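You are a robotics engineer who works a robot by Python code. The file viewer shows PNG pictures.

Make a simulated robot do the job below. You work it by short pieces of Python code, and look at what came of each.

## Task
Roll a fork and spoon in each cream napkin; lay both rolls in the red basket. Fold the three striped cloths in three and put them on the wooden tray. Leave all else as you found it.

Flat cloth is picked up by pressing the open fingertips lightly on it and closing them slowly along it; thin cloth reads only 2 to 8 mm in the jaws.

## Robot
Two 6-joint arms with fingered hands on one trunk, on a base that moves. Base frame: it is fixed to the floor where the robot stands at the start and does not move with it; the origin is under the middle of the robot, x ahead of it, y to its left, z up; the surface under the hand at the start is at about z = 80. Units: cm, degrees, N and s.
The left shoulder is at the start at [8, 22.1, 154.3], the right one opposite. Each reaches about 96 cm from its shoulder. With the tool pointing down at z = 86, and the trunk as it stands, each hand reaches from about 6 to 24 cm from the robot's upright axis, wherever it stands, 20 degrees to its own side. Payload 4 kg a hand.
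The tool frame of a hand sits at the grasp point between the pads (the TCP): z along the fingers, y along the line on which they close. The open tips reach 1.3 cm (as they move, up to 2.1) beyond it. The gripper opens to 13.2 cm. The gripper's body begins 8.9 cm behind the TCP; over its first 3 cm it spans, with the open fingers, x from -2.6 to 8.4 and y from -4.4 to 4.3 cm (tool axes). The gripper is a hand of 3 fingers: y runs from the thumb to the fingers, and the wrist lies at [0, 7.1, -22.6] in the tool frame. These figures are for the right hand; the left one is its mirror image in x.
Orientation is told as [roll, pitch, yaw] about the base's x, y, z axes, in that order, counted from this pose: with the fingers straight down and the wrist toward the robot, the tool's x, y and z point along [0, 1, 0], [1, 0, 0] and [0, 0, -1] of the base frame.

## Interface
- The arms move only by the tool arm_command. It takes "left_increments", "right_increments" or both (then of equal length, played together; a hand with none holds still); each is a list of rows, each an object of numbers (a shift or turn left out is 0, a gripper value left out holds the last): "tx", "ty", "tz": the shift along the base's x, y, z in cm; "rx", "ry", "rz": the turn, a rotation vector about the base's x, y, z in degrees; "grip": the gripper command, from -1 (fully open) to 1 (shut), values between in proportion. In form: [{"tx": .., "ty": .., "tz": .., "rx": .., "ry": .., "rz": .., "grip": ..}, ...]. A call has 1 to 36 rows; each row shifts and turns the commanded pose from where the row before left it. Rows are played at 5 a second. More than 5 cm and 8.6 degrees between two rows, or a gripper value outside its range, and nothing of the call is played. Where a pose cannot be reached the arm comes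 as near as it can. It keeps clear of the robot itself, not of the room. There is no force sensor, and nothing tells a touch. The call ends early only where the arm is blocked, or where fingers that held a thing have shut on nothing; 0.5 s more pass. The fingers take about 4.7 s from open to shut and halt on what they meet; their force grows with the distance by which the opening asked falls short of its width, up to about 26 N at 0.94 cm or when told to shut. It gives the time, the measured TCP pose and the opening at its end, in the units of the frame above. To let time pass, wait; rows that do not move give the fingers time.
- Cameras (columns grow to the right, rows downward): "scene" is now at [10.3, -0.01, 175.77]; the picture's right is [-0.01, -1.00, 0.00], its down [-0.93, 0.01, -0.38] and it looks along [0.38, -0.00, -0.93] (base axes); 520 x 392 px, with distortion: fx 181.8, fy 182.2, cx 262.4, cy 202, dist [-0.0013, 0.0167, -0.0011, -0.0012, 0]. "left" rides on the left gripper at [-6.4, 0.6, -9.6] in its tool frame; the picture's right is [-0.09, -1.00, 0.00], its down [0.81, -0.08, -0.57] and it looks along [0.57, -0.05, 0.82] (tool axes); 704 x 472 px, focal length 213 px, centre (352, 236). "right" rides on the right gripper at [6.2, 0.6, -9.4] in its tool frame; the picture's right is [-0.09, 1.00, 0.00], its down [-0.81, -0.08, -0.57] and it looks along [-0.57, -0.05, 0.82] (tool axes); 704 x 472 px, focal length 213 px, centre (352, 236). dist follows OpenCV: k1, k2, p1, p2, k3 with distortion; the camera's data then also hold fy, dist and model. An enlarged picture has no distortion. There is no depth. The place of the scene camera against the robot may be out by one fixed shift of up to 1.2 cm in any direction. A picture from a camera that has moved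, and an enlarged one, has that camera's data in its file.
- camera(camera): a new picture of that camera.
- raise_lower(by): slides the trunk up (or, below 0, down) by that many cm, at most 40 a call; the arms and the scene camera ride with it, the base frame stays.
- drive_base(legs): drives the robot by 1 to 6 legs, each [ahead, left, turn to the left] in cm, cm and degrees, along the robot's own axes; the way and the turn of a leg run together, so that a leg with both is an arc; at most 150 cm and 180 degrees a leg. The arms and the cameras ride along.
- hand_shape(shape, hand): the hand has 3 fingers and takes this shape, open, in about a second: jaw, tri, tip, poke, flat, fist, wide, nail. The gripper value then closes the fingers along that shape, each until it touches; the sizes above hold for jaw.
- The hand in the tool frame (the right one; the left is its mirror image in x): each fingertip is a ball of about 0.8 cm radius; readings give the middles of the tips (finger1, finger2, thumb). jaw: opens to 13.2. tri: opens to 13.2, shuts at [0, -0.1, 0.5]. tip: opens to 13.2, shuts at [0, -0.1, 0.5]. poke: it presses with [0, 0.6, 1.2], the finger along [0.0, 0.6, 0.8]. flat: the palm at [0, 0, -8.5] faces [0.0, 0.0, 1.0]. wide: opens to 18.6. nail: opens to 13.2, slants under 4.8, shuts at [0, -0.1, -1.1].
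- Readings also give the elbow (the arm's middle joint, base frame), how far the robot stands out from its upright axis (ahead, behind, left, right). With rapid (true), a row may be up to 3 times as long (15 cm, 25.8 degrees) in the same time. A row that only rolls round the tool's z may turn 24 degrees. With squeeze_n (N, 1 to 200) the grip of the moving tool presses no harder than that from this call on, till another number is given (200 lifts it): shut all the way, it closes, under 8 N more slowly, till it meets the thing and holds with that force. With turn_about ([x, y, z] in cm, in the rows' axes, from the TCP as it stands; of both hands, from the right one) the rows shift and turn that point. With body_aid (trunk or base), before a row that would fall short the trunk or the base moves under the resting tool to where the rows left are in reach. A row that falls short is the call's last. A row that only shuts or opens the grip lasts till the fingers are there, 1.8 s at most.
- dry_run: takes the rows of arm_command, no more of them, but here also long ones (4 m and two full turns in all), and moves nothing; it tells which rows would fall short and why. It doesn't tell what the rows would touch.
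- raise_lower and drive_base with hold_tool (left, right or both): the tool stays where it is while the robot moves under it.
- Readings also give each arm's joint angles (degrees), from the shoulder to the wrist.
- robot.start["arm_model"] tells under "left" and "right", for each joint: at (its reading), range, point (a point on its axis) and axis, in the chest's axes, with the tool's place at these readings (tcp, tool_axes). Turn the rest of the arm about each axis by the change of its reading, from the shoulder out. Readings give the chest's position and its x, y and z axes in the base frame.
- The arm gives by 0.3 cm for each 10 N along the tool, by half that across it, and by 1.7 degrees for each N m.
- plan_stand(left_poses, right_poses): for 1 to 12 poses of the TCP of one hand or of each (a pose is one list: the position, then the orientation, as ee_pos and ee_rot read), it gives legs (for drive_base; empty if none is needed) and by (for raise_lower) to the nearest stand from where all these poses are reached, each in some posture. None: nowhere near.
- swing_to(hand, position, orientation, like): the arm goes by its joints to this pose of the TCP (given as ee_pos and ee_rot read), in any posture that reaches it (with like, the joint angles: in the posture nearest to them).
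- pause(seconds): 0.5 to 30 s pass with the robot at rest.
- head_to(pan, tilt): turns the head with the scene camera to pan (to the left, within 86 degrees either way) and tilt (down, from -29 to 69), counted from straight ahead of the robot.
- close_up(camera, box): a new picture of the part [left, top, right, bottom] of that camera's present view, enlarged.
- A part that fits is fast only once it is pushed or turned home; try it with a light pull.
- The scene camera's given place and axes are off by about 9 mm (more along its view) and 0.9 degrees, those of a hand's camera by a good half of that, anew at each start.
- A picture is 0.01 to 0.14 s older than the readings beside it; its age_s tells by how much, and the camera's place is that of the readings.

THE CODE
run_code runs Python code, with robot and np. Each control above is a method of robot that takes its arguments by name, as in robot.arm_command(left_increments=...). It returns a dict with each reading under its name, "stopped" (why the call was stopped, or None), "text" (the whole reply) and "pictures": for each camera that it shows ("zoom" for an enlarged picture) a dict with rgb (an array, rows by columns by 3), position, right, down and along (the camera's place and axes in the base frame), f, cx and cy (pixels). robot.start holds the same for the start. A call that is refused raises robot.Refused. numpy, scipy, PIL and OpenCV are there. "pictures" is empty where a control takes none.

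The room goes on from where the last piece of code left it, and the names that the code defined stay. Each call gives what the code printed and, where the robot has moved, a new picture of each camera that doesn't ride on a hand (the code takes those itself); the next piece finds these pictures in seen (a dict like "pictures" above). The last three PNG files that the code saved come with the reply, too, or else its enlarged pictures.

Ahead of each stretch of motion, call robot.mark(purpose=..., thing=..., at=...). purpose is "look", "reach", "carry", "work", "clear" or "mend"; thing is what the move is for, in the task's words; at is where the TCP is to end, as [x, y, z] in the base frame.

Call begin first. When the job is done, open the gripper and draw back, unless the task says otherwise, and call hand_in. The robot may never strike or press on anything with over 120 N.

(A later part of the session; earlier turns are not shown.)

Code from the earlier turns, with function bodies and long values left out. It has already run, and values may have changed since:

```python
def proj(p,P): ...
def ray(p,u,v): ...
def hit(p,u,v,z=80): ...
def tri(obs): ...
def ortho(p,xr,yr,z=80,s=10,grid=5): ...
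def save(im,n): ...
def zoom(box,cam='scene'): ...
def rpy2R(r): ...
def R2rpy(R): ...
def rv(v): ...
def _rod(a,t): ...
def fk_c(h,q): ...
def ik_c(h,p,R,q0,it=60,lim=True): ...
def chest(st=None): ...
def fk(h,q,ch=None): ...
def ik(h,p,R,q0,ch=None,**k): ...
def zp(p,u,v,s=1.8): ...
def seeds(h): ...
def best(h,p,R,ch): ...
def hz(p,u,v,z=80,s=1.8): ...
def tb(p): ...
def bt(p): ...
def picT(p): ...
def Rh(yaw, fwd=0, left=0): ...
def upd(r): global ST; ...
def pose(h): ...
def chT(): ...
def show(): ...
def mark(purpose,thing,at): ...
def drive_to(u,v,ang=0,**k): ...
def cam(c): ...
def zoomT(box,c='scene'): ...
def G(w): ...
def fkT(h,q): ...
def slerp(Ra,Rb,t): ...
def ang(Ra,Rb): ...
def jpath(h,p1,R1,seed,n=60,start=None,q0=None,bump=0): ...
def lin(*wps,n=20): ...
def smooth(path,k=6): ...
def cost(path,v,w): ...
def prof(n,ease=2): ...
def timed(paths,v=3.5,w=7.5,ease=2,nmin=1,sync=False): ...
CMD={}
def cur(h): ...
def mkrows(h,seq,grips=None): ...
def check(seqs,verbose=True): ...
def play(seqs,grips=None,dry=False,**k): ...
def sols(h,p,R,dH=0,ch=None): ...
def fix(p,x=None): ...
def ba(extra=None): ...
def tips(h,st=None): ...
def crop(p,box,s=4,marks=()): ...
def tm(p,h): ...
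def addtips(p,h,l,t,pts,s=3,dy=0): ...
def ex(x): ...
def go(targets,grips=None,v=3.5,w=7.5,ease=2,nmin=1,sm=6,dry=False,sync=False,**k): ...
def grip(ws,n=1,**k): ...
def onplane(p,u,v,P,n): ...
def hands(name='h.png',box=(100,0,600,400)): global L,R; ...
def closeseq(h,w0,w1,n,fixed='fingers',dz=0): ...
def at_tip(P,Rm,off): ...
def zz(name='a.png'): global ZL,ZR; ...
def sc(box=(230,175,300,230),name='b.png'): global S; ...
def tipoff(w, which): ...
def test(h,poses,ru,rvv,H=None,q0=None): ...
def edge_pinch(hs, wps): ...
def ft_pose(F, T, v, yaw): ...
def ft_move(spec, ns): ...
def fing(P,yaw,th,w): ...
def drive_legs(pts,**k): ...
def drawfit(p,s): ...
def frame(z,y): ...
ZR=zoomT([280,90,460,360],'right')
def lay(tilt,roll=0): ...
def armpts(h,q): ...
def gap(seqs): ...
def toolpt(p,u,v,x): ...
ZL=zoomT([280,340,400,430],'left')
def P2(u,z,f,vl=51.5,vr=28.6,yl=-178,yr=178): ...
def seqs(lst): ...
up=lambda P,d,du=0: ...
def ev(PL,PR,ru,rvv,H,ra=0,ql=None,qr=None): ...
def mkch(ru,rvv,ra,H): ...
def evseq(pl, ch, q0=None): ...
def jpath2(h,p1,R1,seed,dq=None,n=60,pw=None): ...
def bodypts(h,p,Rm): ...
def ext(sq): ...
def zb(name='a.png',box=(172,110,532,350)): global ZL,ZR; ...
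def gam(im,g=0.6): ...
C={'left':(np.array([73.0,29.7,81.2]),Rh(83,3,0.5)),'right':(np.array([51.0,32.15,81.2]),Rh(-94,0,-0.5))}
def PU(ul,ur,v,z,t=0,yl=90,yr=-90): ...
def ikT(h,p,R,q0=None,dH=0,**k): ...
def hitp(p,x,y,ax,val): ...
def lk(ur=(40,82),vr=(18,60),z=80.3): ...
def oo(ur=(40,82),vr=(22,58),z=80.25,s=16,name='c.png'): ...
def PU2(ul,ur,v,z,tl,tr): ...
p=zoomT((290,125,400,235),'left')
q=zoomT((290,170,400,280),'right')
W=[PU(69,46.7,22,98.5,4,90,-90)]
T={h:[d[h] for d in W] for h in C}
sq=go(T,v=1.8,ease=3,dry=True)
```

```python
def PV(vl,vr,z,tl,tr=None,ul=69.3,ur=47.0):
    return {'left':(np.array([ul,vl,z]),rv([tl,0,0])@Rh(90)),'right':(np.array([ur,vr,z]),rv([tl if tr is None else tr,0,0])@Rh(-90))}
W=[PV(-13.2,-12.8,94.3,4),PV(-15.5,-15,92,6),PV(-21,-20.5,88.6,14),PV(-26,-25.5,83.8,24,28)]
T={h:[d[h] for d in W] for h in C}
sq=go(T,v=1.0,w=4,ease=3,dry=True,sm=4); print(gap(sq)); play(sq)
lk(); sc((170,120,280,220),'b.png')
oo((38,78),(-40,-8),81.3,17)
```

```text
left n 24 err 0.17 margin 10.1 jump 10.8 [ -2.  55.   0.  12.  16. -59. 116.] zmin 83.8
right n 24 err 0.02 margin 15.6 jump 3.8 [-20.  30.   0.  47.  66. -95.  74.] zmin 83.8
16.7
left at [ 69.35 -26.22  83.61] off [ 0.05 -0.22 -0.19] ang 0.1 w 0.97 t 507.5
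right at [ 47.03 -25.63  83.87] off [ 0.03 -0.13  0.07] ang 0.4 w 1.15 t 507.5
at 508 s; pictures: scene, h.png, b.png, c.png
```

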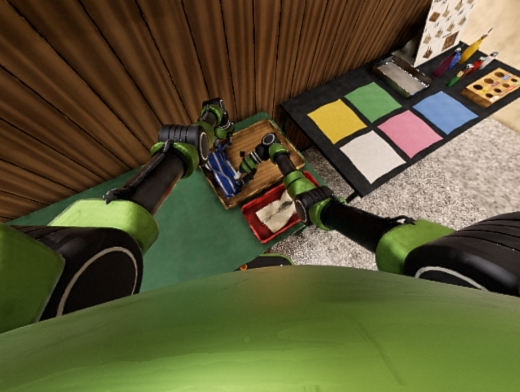

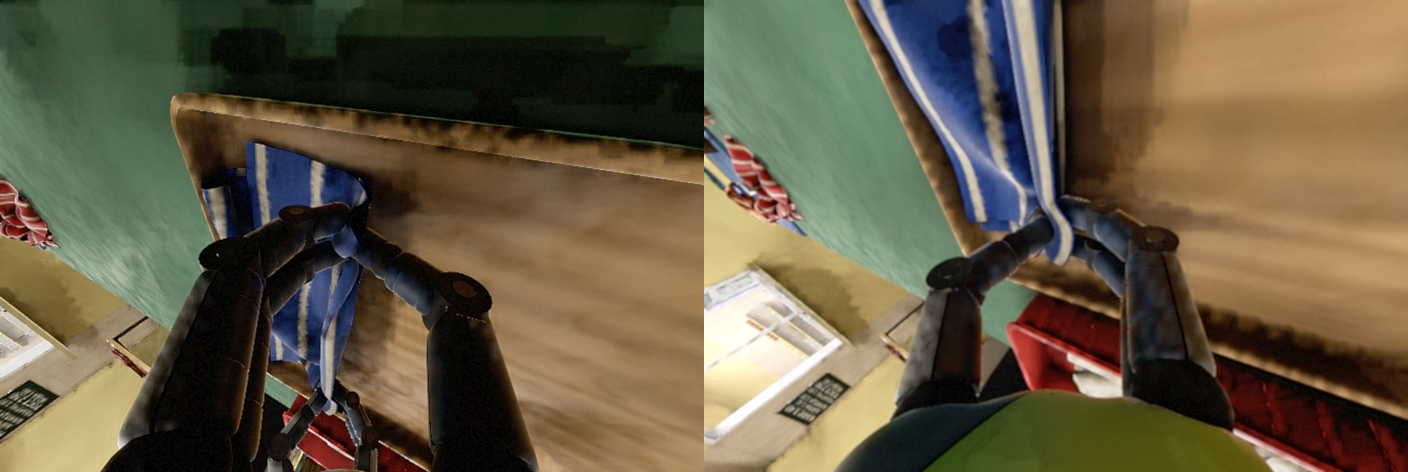

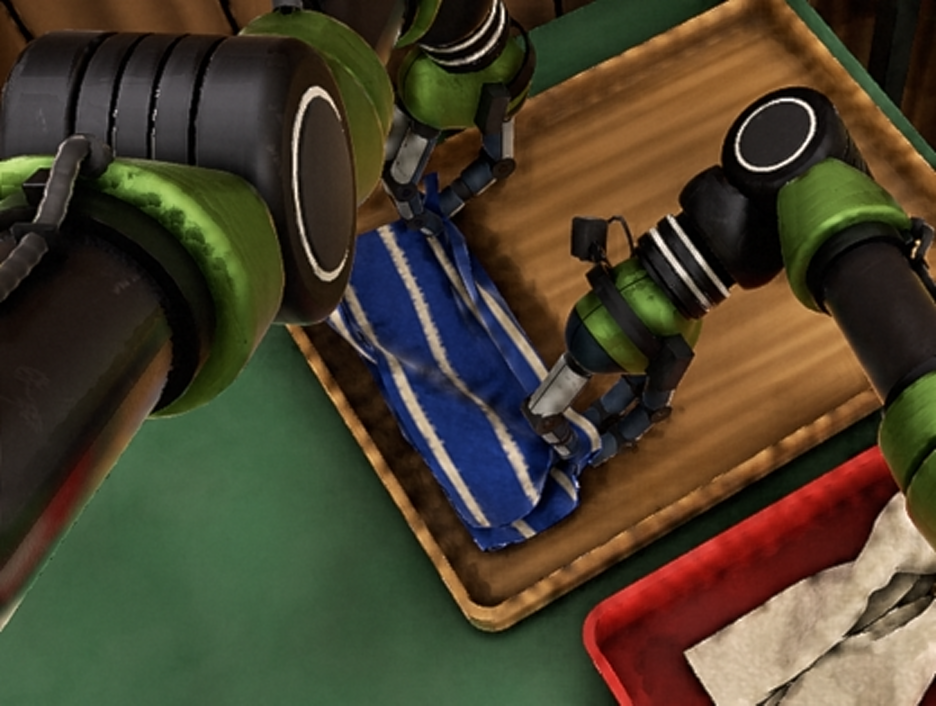

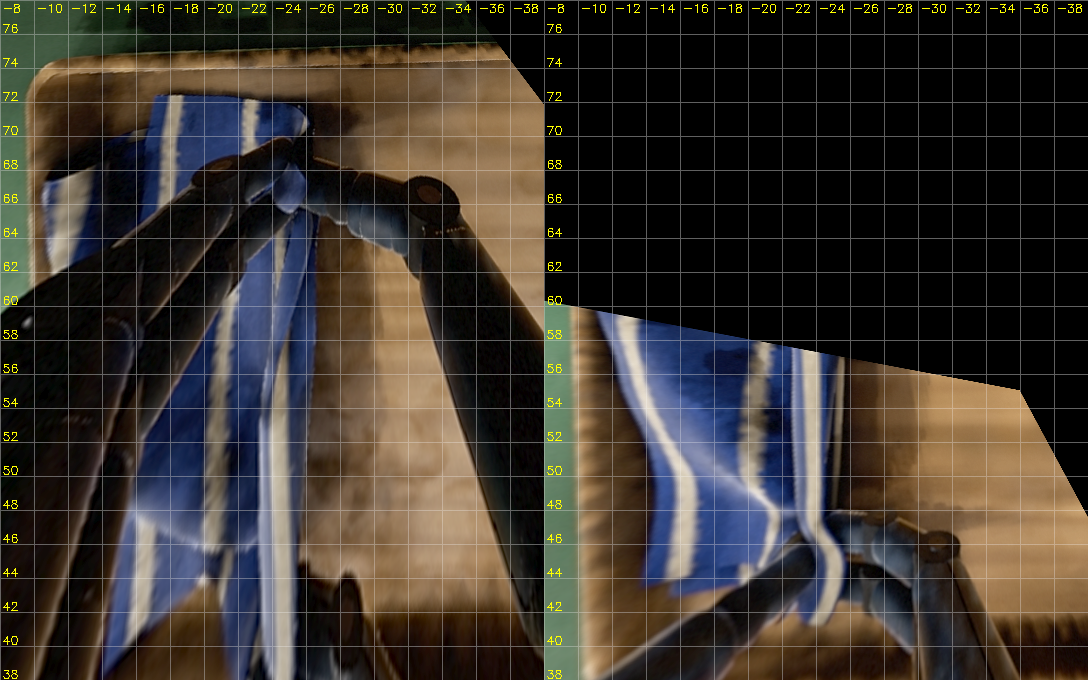

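```python
upd(robot.raise_lower(by=-1.0)); CMD.clear()
W=PV(-28.2,-27.2,82.9,21,28,ul=69.0,ur=46.7)
sq=go({h:[W[h]] for h in W},v=0.7,w=3,dry=True); play(sq)
lk(); sc((190,135,270,215),'b.png'); zb('a.png',(120,80,480,320))
```

```text
left n 5 err 0.36 margin 6.5 jump 7.7 [ -3.  57.   0.  10.  19. -57. 115.] zmin 82.7
right n 5 err 0.02 margin 18.2 jump 2.2 [-18.  31.   0.  47.  66. -97.  73.] zmin 82.9
left at [ 68.98 -28.12  82.81] off [-0.02  0.08 -0.09] ang 0.4 w 0.97 t 510.0
right at [ 46.7  -27.13  82.81] off [-0.    0.07 -0.09] ang 0.1 w 1.15 t 510.0
at 510 s; pictures: scene, h.png, b.png, a.png
```

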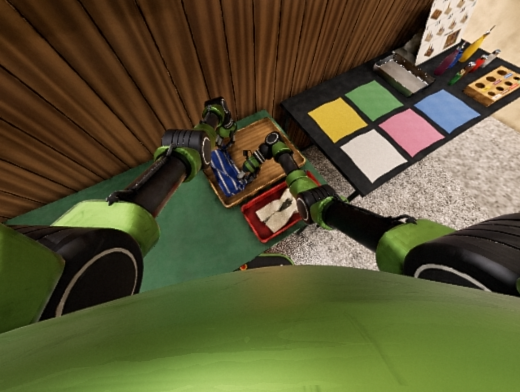

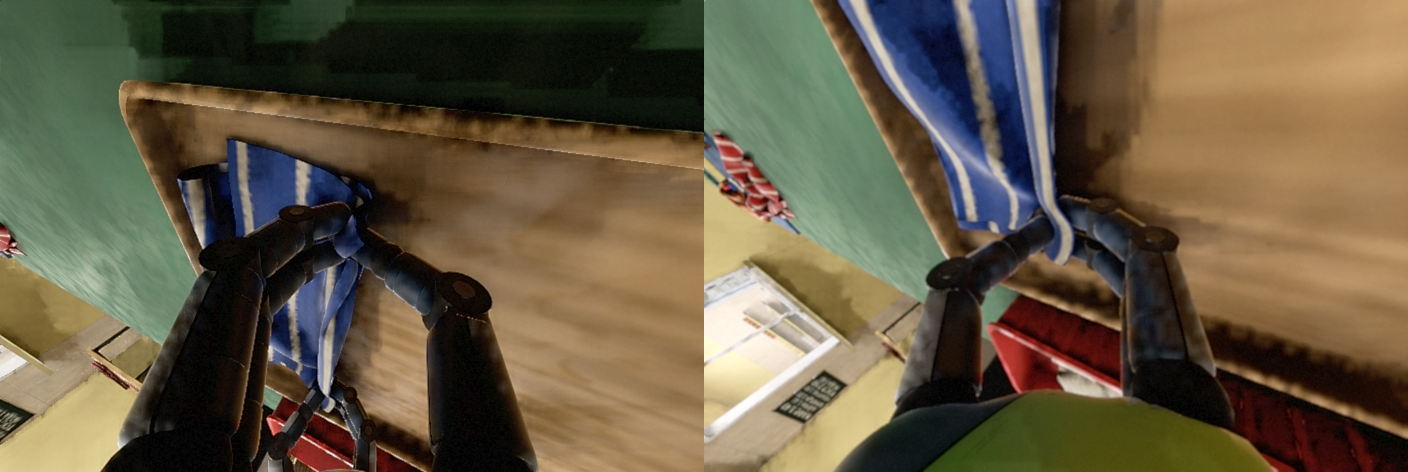

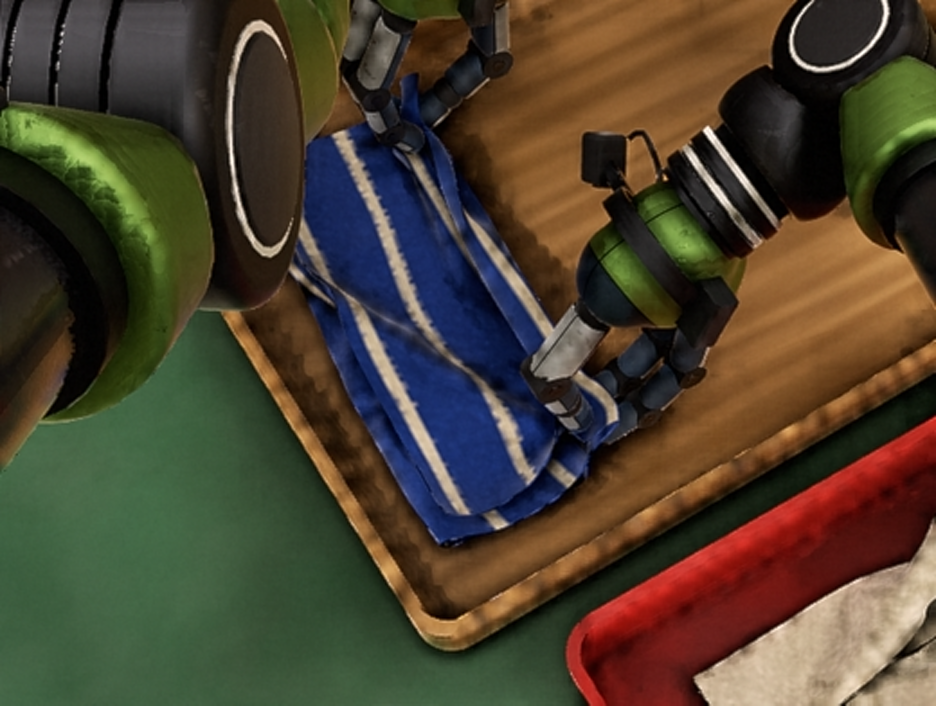

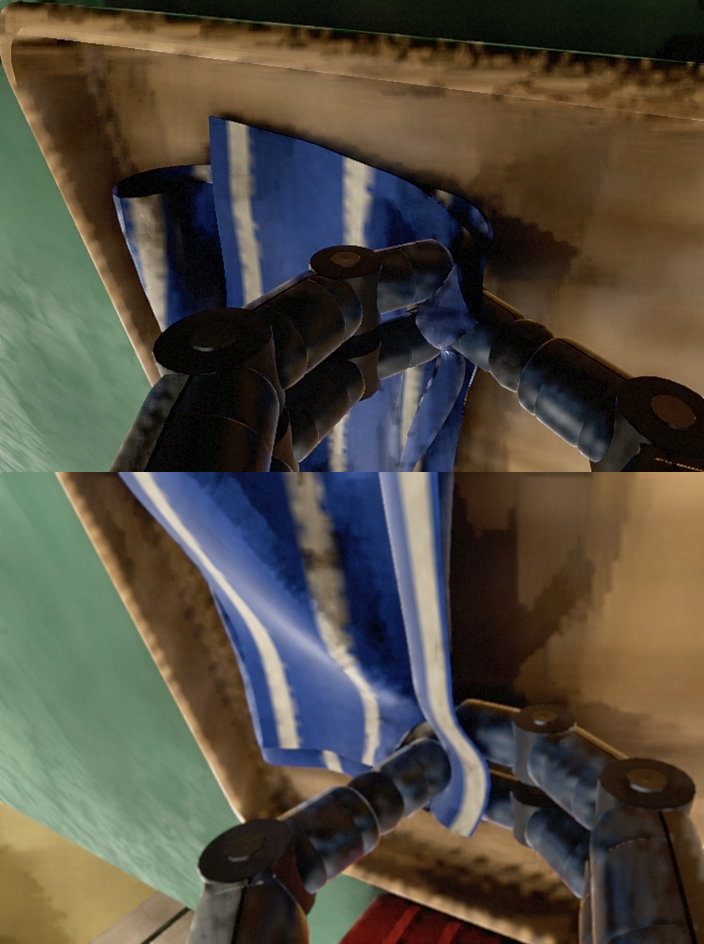

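```python
sc((226,170,256,200),'b.png'); p=zoomT((300,180,420,290),'right'); q=zoomT((270,350,390,440),'left'); save(gam(p['rgb'],0.7),'a.png'); save(gam(q['rgb'],0.6),'d.png'); print(tips('right'))
```

```text
[[ 47.93887263 -27.75648182  82.11623311]
 [ 45.43867303 -27.81211874  82.27656553]
 [ 46.70601715 -26.41041826  83.15910427]]
at 510 s; pictures: b.png, a.png, d.png
```

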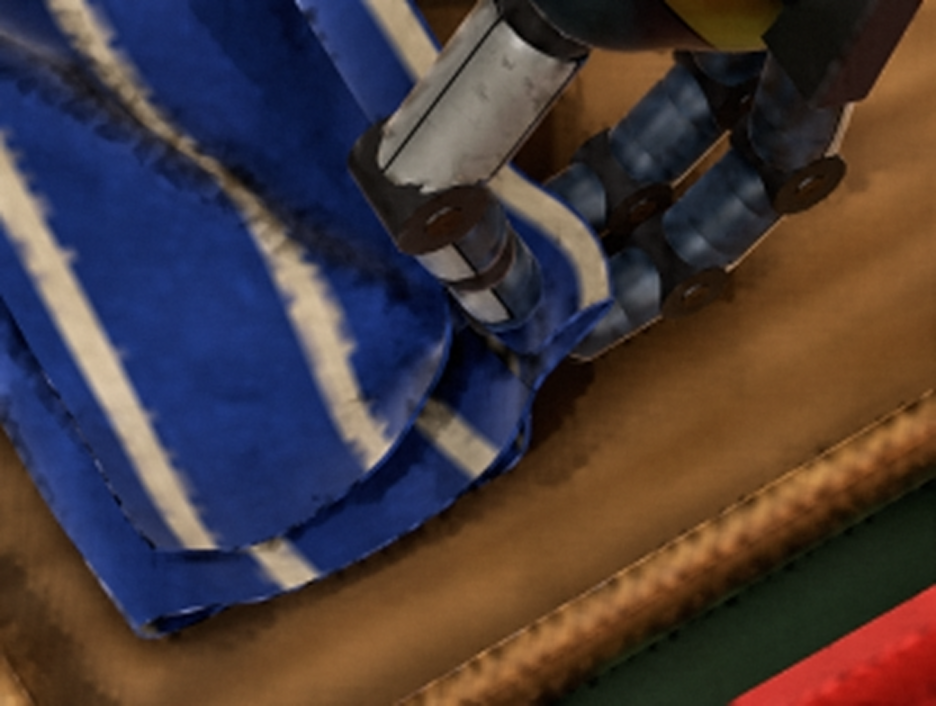

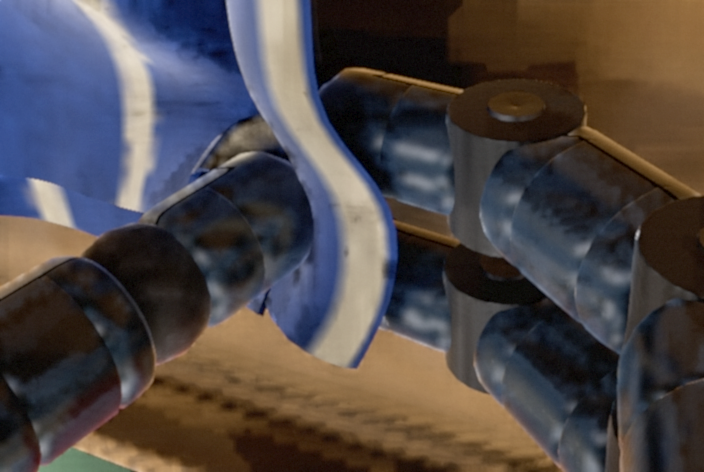

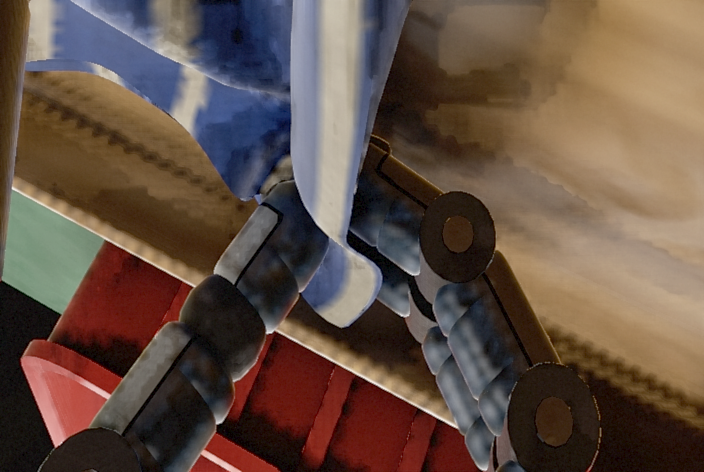

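```python
mark('mend','blue striped cloth',[46.7,-27.2,83])
grip({'right':2.8},3)
sc((226,170,256,200),'b.png'); p=zoomT((270,160,450,310),'right'); save(gam(p['rgb'],0.7),'a.png')
```

```text
right at [ 46.63 -27.14  82.86] off [-0.07  0.06 -0.04] ang 0.3 w 2.85 t 511.6
at 512 s; pictures: scene, b.png, a.png
```

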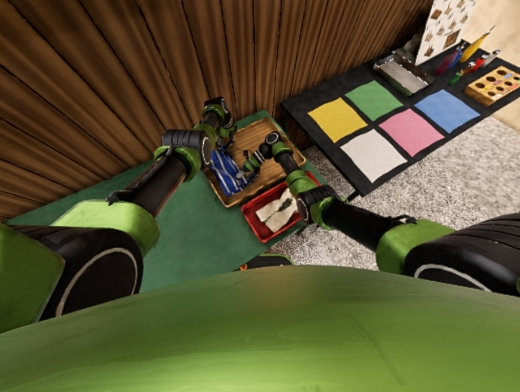

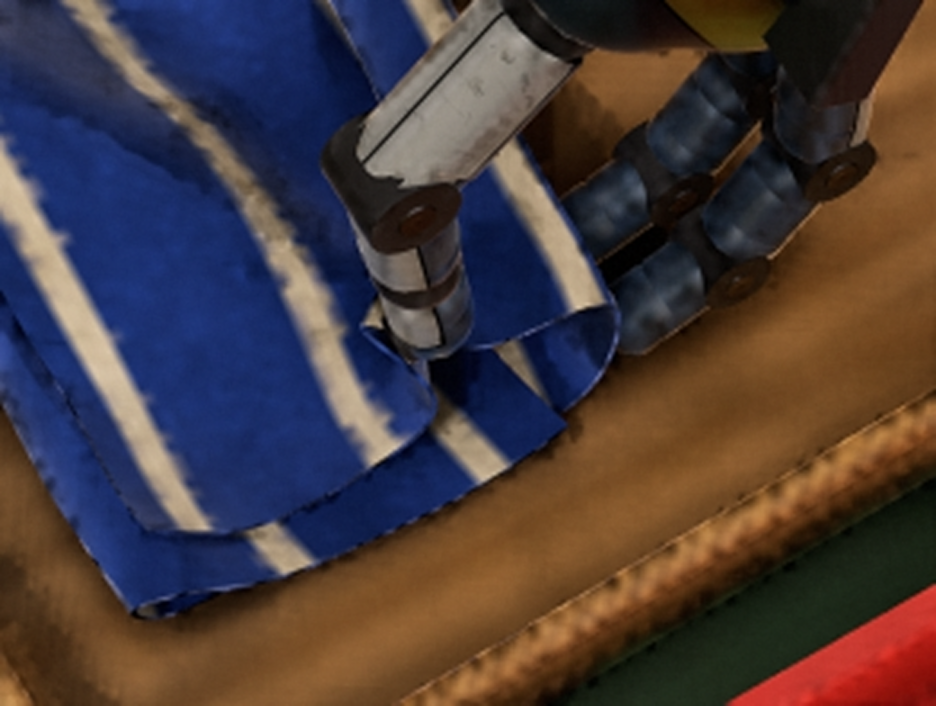

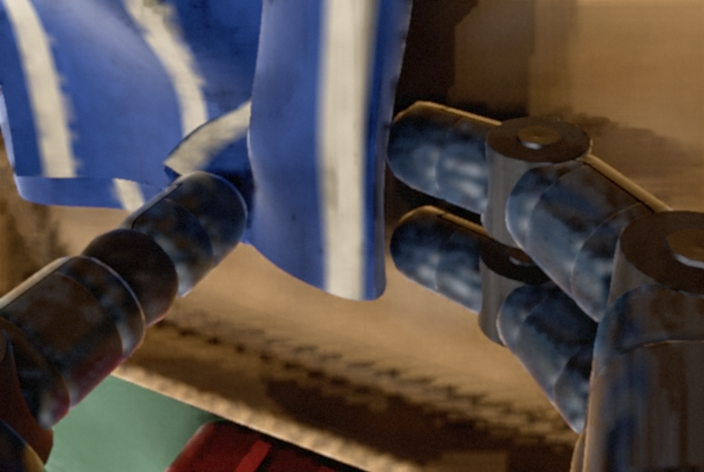

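```python
print(tri([zp(fix(S),588,308),(fix(p),343,297)]), tri([zp(fix(S),362,326),(fix(p),166,163)]), tri([zp(fix(S),385,457),(fix(p),192,158)]))
for x,y in[(618,335),(600,385),(565,410),(567,427),(470,347),(530,328),(435,400)]:
    print((x,y),np.round(hitp(*zp(fix(S),x,y),0,44.3),1))
print(tips('right'))
```

```text
(array([ 45.3615312 , -27.94573614,  83.60331607]), [0.013195445991747557, 0.013195445991749306]) (array([ 47.44376309, -23.92562733,  83.38166018]), [0.0736114719899671, 0.07361147198995871]) (array([ 45.9890791 , -22.93512719,  81.18594467]), [0.3056267730534834, 0.30562677305347713])
(618, 335) [ 44.3 -28.1  84.1]
(600, 385) [ 44.3 -27.5  82.4]
(565, 410) [ 44.3 -26.7  82.2]
(567, 427) [ 44.3 -26.6  81.4]
(470, 347) [ 44.3 -25.   86.6]
(530, 328) [ 44.3 -26.3  86.2]
(435, 400) [ 44.3 -24.   85.3]
[[ 47.80990594 -28.78196043  81.40195048]
 [ 45.41995306 -28.79963076  81.4196421 ]
 [ 46.54602703 -24.80814321  83.61246779]]
at 512 s; pictures: none, as the robot has not moved
```

```python
E=(np.array([47.2,-26.7,83.45]),rv([5,0,0])@Rh(-90))
go({'right':[E]},v=0.6,w=6)
play({'right':[E]*6},{'right':[2.3,1.8,1.3,0.8,0,0]})
sc((226,170,256,200),'b.png'); zb('a.png')
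```

```text
right at [ 47.14 -26.65  83.42] off [-0.06  0.05 -0.03] ang 0.2 w 2.83 t 513.3
right at [ 47.14 -26.65  83.42] off [-0.06  0.05 -0.03] ang 0.3 w 0.92 t 515.3
at 515 s; pictures: scene, b.png, a.png
```

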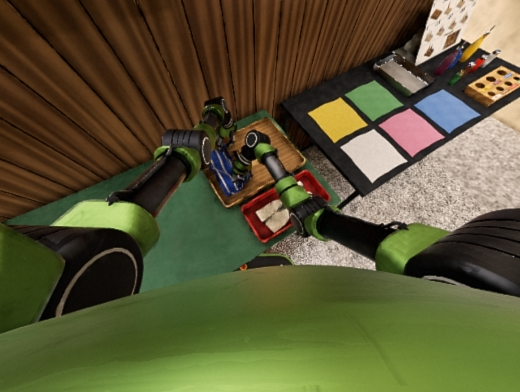

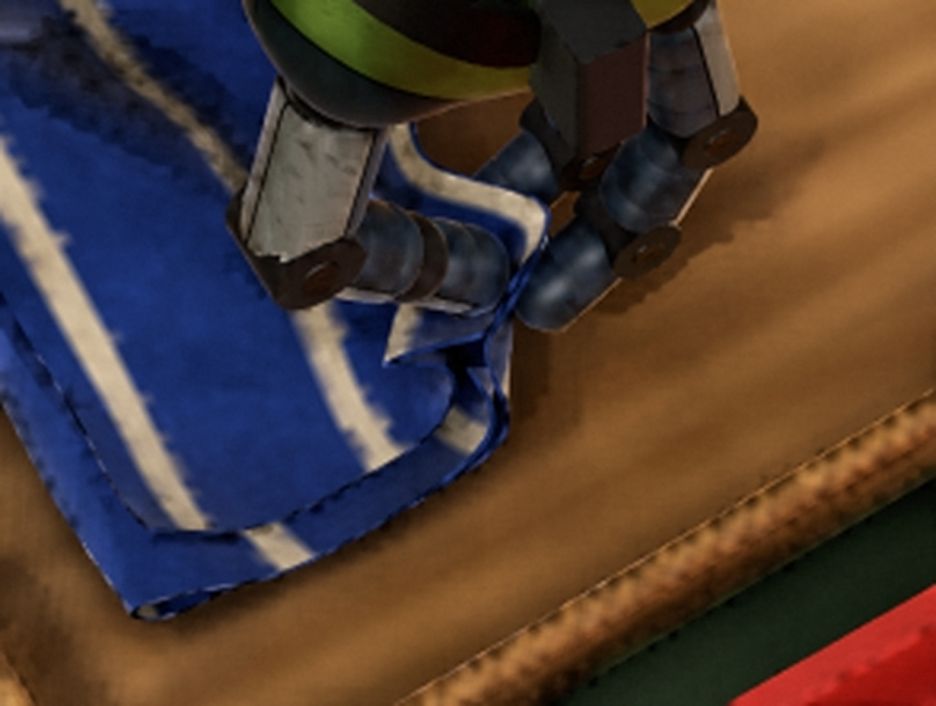

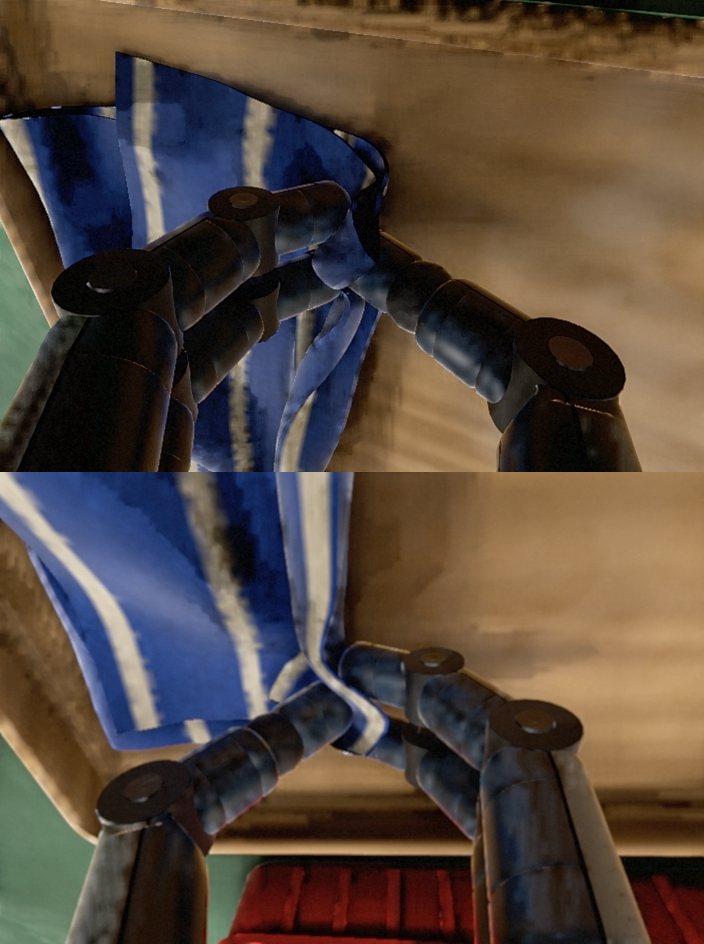

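```python
W=[PV(-24,-23.5,89,10,3,69.2,47.3),PV(-19,-19,98,4,4,69.6,47.7),PV(-18,-18,109.5,6,6,70.4,48.5)]
T={h:[d[h] for d in W] for h in C}
sq=go(T,v=2.2,w=6,ease=3,dry=True); print(gap(sq))
```

```text
left n 17 err 0.01 margin 5.1 jump 12.5 [  12.   42.    0.   85.   34. -110.  126.] zmin 83.3
right n 17 err 0.01 margin 3.1 jump 3.0 [ -36.   38.    0.   90.   51. -112.  121.] zmin 83.9
15.3
at 515 s; pictures: none, as the robot has not moved
```

```python
play(sq)
zb('a.png',(172,70,532,310)); sc((170,95,270,205),'b.png')
```

```text
left at [ 70.34 -17.81 109.55] off [-0.06  0.19  0.05] ang 0.3 w 0.94 t 519.3
right at [ 48.47 -17.88 109.41] off [-0.03  0.12 -0.09] ang 0.3 w 0.92 t 519.3
at 520 s; pictures: scene, a.png, b.png
```

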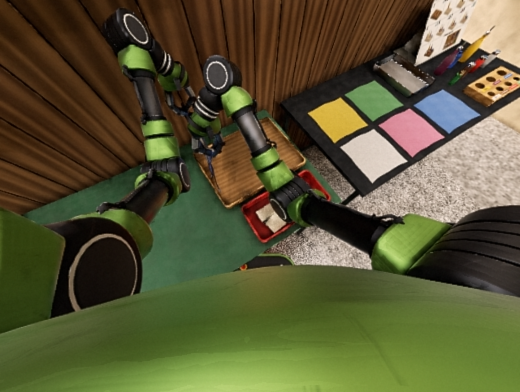

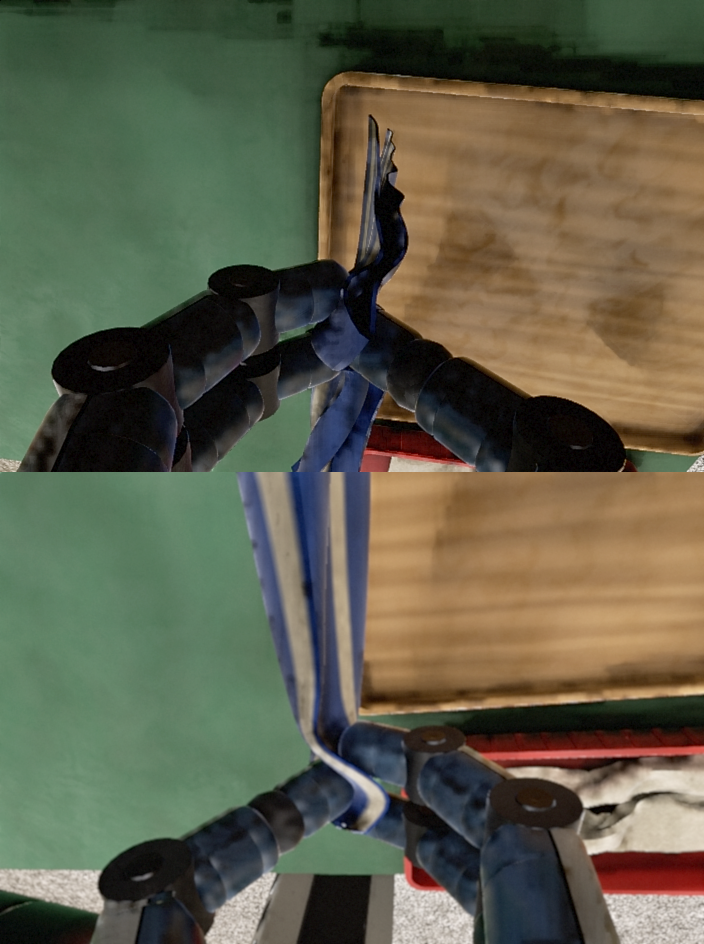

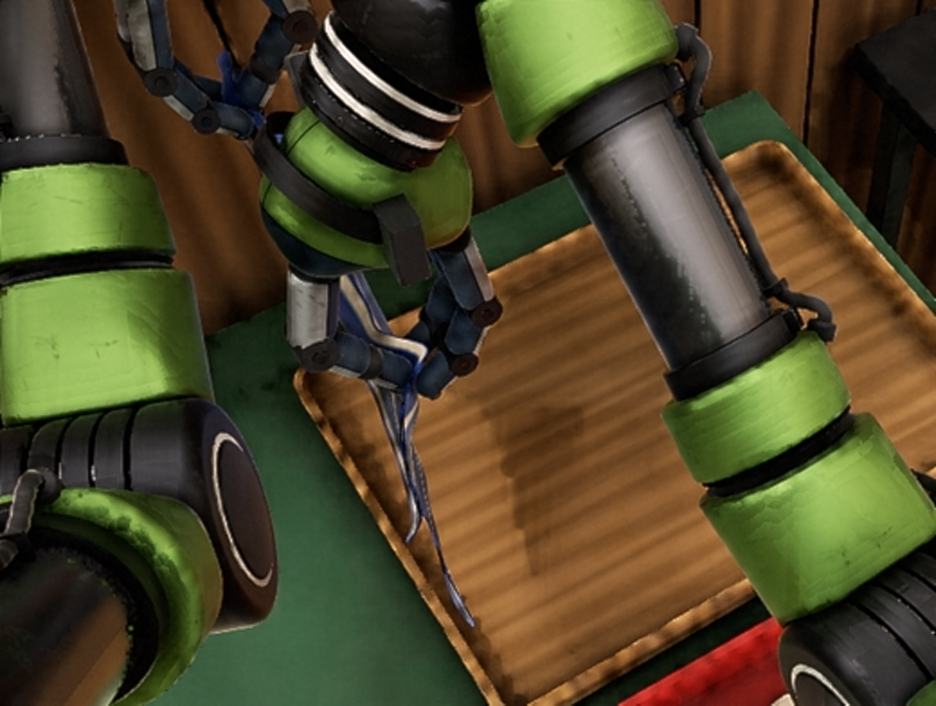

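```python
for z in(96,98): print('flap far',np.round(hit(fix(ZL),372,116,z),1),'near',np.round(hit(*zp(fix(S),410,542),z),1))
for z in(83,85): print('long far',np.round(hit(fix(ZL),390,128,z),1),'near',np.round(hit(*zp(fix(S),472,625),z),1))
```

```text
flap far [ 73.9 -17.3  96. ] near [ 47.9 -14.2  96. ]
flap far [ 74.2 -17.4  98. ] near [ 46.6 -14.2  98. ]
long far [ 71.4 -18.2  83. ] near [ 47.6 -15.4  83. ]
long far [ 71.8 -18.2  85. ] near [ 46.5 -15.3  85. ]
at 520 s; pictures: none, as the robot has not moved
```

```python
W=[PV(-17,-17.5,107,6,6,70.0,48.1),PV(-21,-21.5,104,5,5,69.7,47.8),PV(-29,-29.5,94.8,3,3,69.5,47.6)]
T={h:[d[h] for d in W] for h in C}
sq=go(T,v=1.1,w=6,ease=3,dry=True,sm=4); print(gap(sq)); play(sq)
lk(); sc((180,115,280,215),'b.png'); oo((38,78),(-40,-8),81.1,17)
```

```text
left n 21 err 0.02 margin 5.3 jump 2.0 [  3.  39.   0.  63.  32. -83. 120.] zmin 94.8
right n 21 err 0.01 margin 3.3 jump 1.4 [ -25.   28.    0.   80.   45. -108.   98.] zmin 94.8
15.4
left at [ 69.4  -28.84  94.85] off [-0.1   0.16  0.05] ang 0.4 w 0.94 t 526.0
right at [ 47.54 -29.4   94.78] off [-0.06  0.1  -0.02] ang 0.3 w 0.92 t 526.0
at 526 s; pictures: scene, h.png, b.png, c.png
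```

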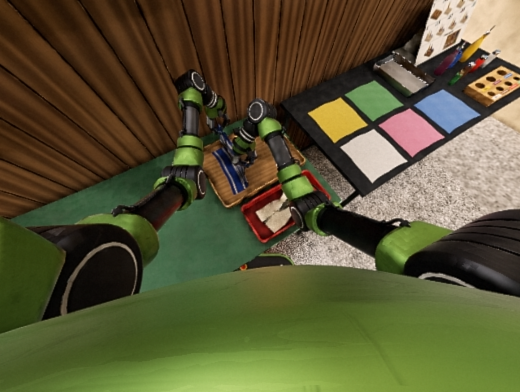

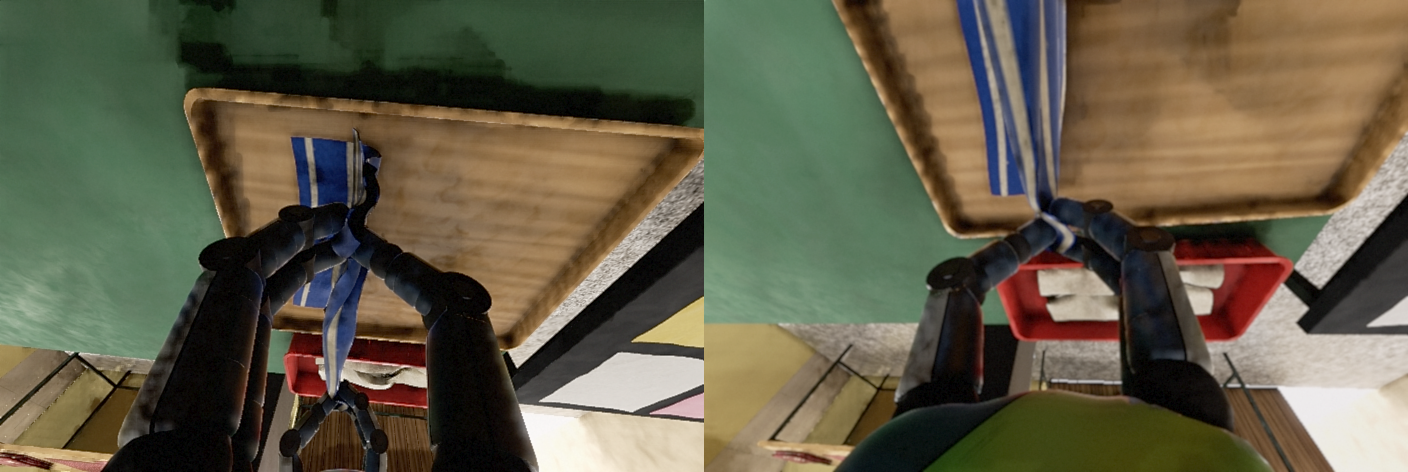

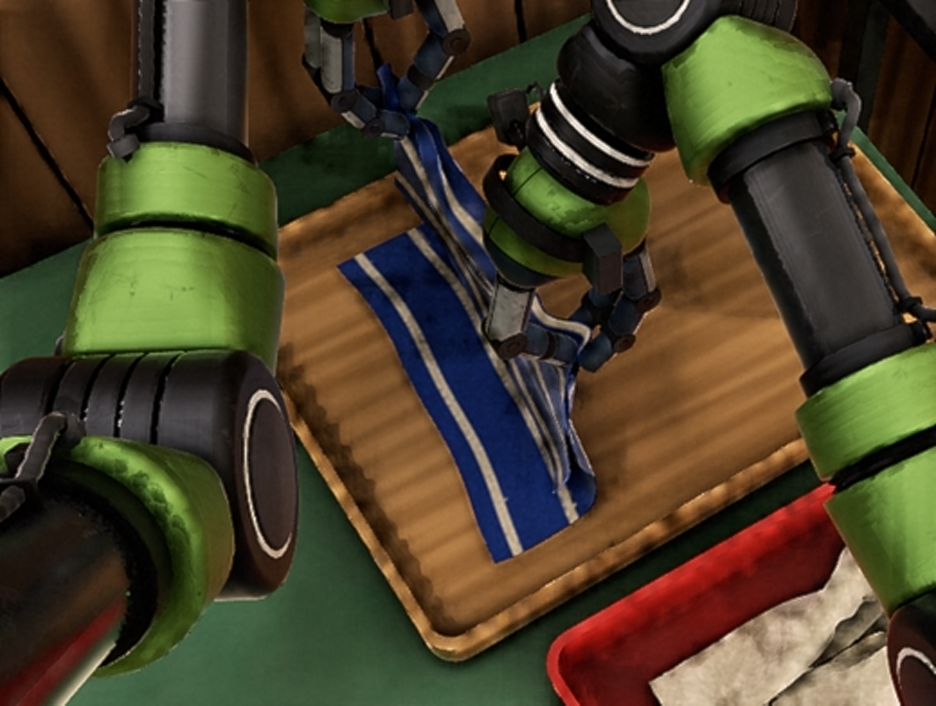

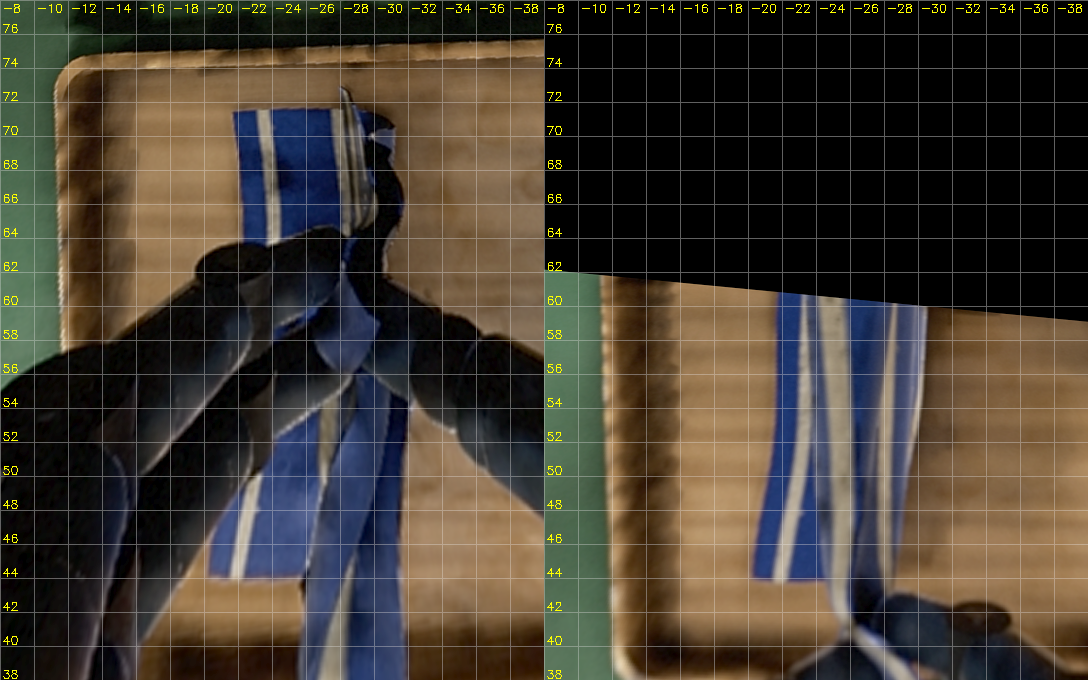

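```python
W=[PV(-21,-21.5,103,5,5,69.8,47.9),PV(-15.5,-16,106,6,6,70.0,48.1)]
T={h:[d[h] for d in W] for h in C}
sq=go(T,v=2.0,w=6,ease=3,dry=True,sm=4); print(gap(sq)); play(sq)
W=[PV(-16,-16.5,104,6,6,70.0,48.1),PV(-19.3,-19.8,101.6,5,5,69.9,48.0),PV(-27.6,-28.1,92.9,3,3,69.6,47.7)]
T={h:[d[h] for d in W] for h in C}
sq=go(T,v=1.1,w=6,ease=3,dry=True,sm=4); print(gap(sq)); play(sq)
lk(); sc((180,115,280,215),'b.png'); oo((38,78),(-40,-8),80.8,17)
```

```text
left n 12 err 0.01 margin 6.4 jump 3.1 [  14.   37.    0.   86.   34. -109.  123.] zmin 95.2
right n 12 err 0.01 margin 5.6 jump 2.5 [ -38.   35.    0.   88.   49. -108.  119.] zmin 95.2
15.6
left at [ 69.96 -15.34 106.06] off [-0.04  0.16  0.06] ang 0.1 w 0.94 t 528.9
right at [ 48.08 -15.85 105.97] off [-0.02  0.15 -0.03] ang 0.2 w 0.92 t 528.9
left n 20 err 0.02 margin 6.8 jump 1.9 [  4.  37.   0.  63.  33. -82. 118.] zmin 92.9
right n 20 err 0.01 margin 7.3 jump 1.4 [ -26.   27.    0.   78.   45. -105.   97.] zmin 92.9
15.7
left at [ 69.52 -27.38  92.99] off [-0.08  0.22  0.09] ang 0.2 w 0.94 t 533.4
right at [ 47.57 -27.98  92.87] off [-0.13  0.12 -0.03] ang 0.2 w 0.92 t 533.4
at 534 s; pictures: scene, h.png, b.png, c.png
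```

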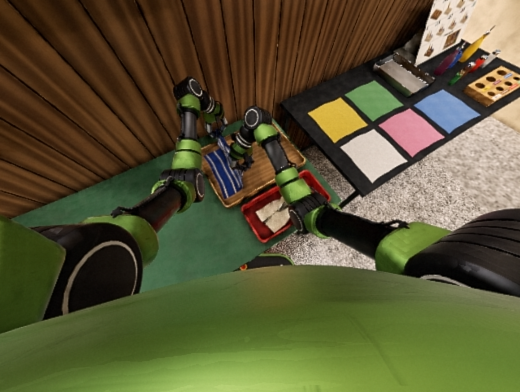

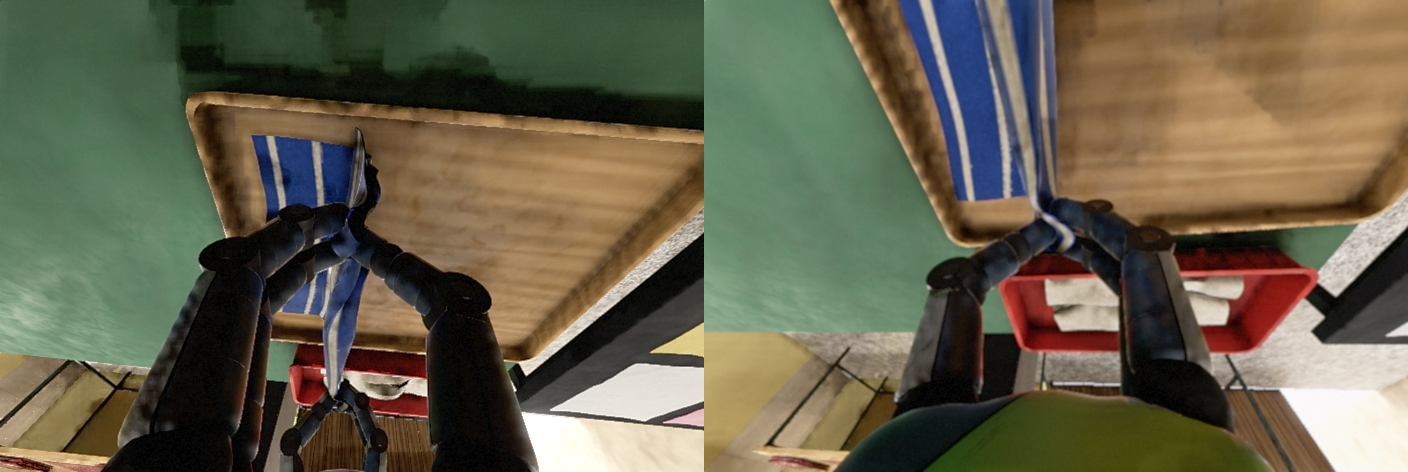

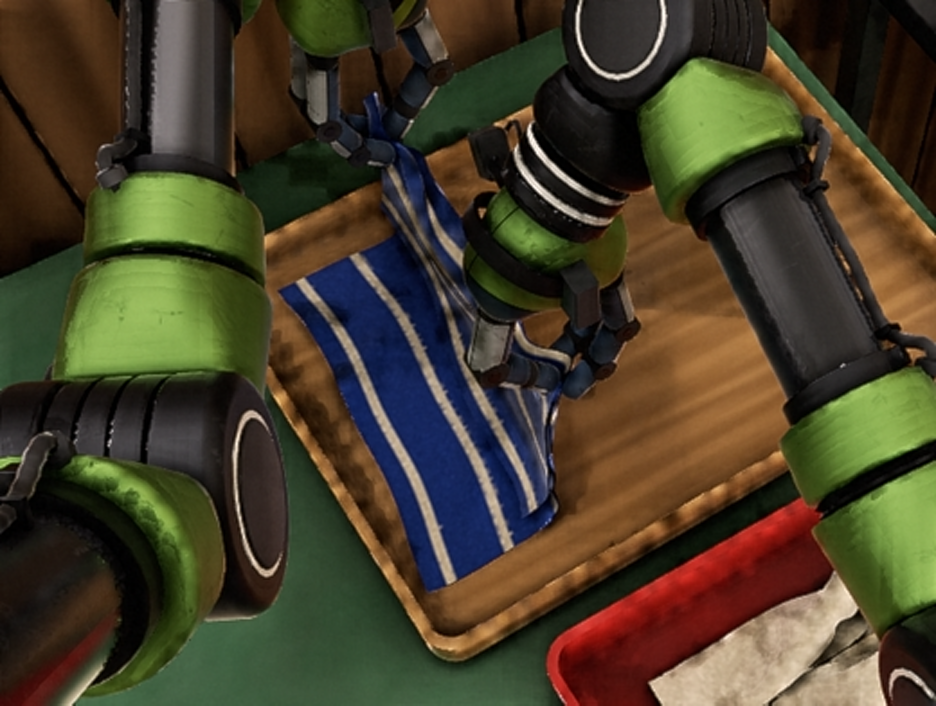

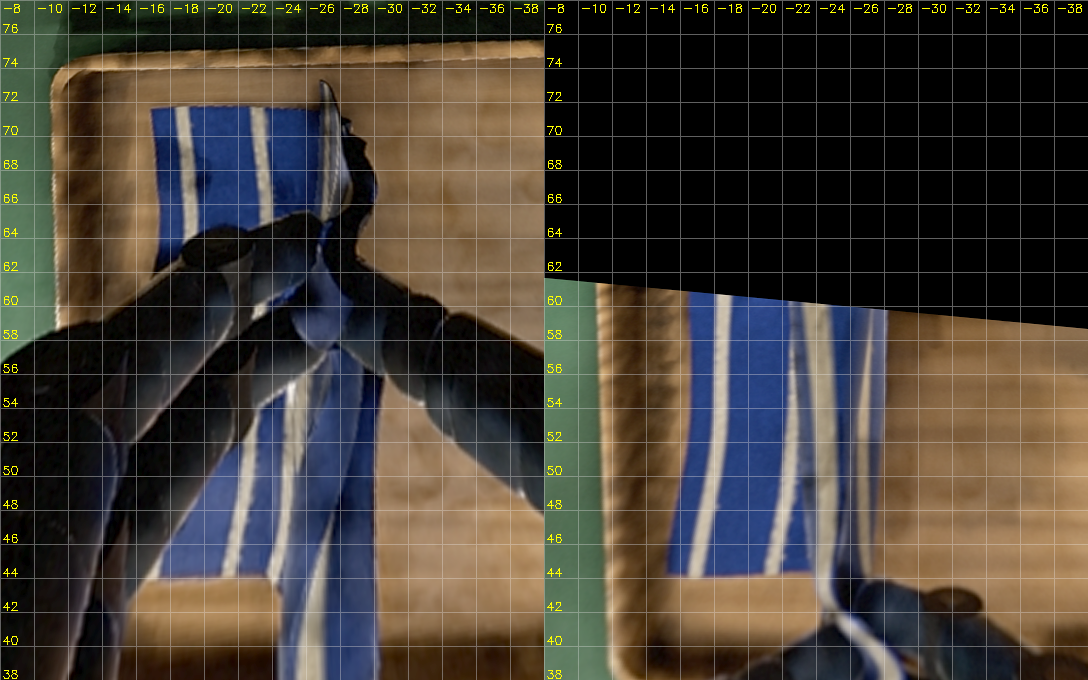

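```python
q=zoomT((270,270,390,350),'left'); save(gam(q['rgb'],0.7),'a.png')
sc((222,160,256,200),'b.png')
```

```text
at 534 s; pictures: a.png, b.png
```

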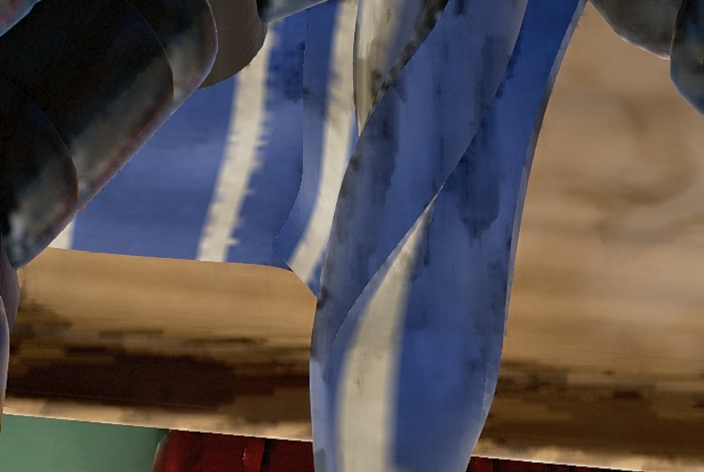

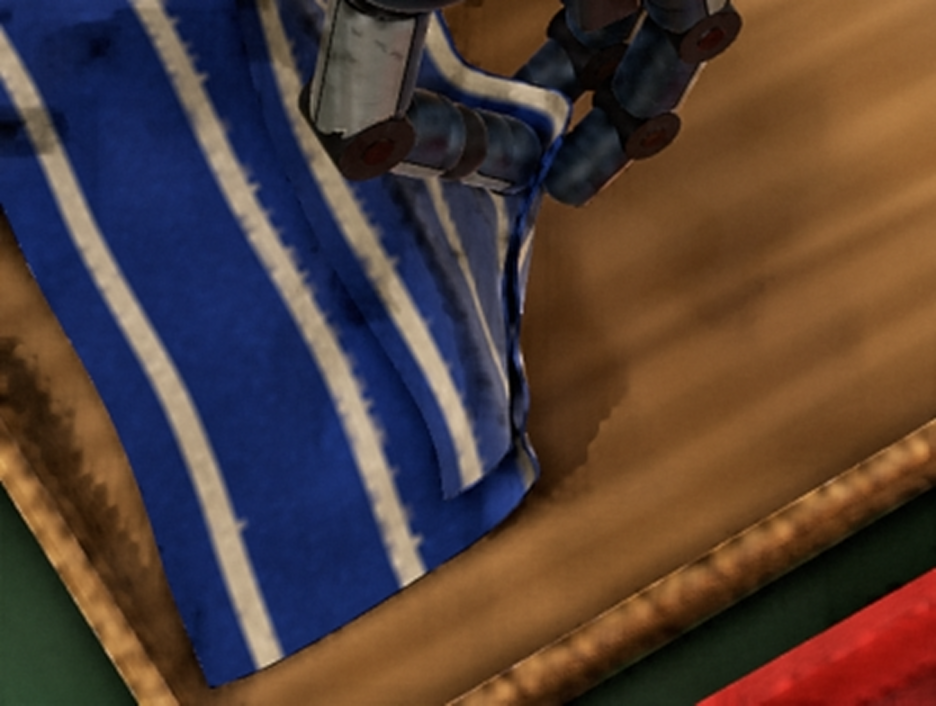

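```python
mark('work','blue striped cloth',[47.2,-17,83.6])
W=[PV(-25.3,-25.5,90.6,0,0,69.4,47.4),PV(-20,-19.8,85.6,-9,-9,69.2,47.1),PV(-17.4,-17,83.7,-14,-14,69.2,47.0)]
T={h:[d[h] for d in W] for h in C}
sq=go(T,v=1.1,w=5,ease=3,dry=True,sm=4); print(gap(sq)); play(sq)
lk(); sc((185,130,275,215),'b.png'); oo((38,78),(-40,-8),81.5,17)
```

```text
left n 17 err 0.02 margin 32.7 jump 2.5 [ 20.  27.   0.  61.  54. -79.  95.] zmin 83.7
right n 17 err 0.02 margin 10.8 jump 1.6 [-45.  28.   0.  64.  25. -86. 104.] zmin 83.7
17.6
left at [ 69.14 -17.22  83.76] off [-0.06  0.18  0.06] ang 0.2 w 0.94 t 537.6
right at [ 46.94 -16.86  83.67] off [-0.06  0.14 -0.03] ang 0.3 w 0.92 t 537.6
at 538 s; pictures: scene, h.png, b.png, c.png
```

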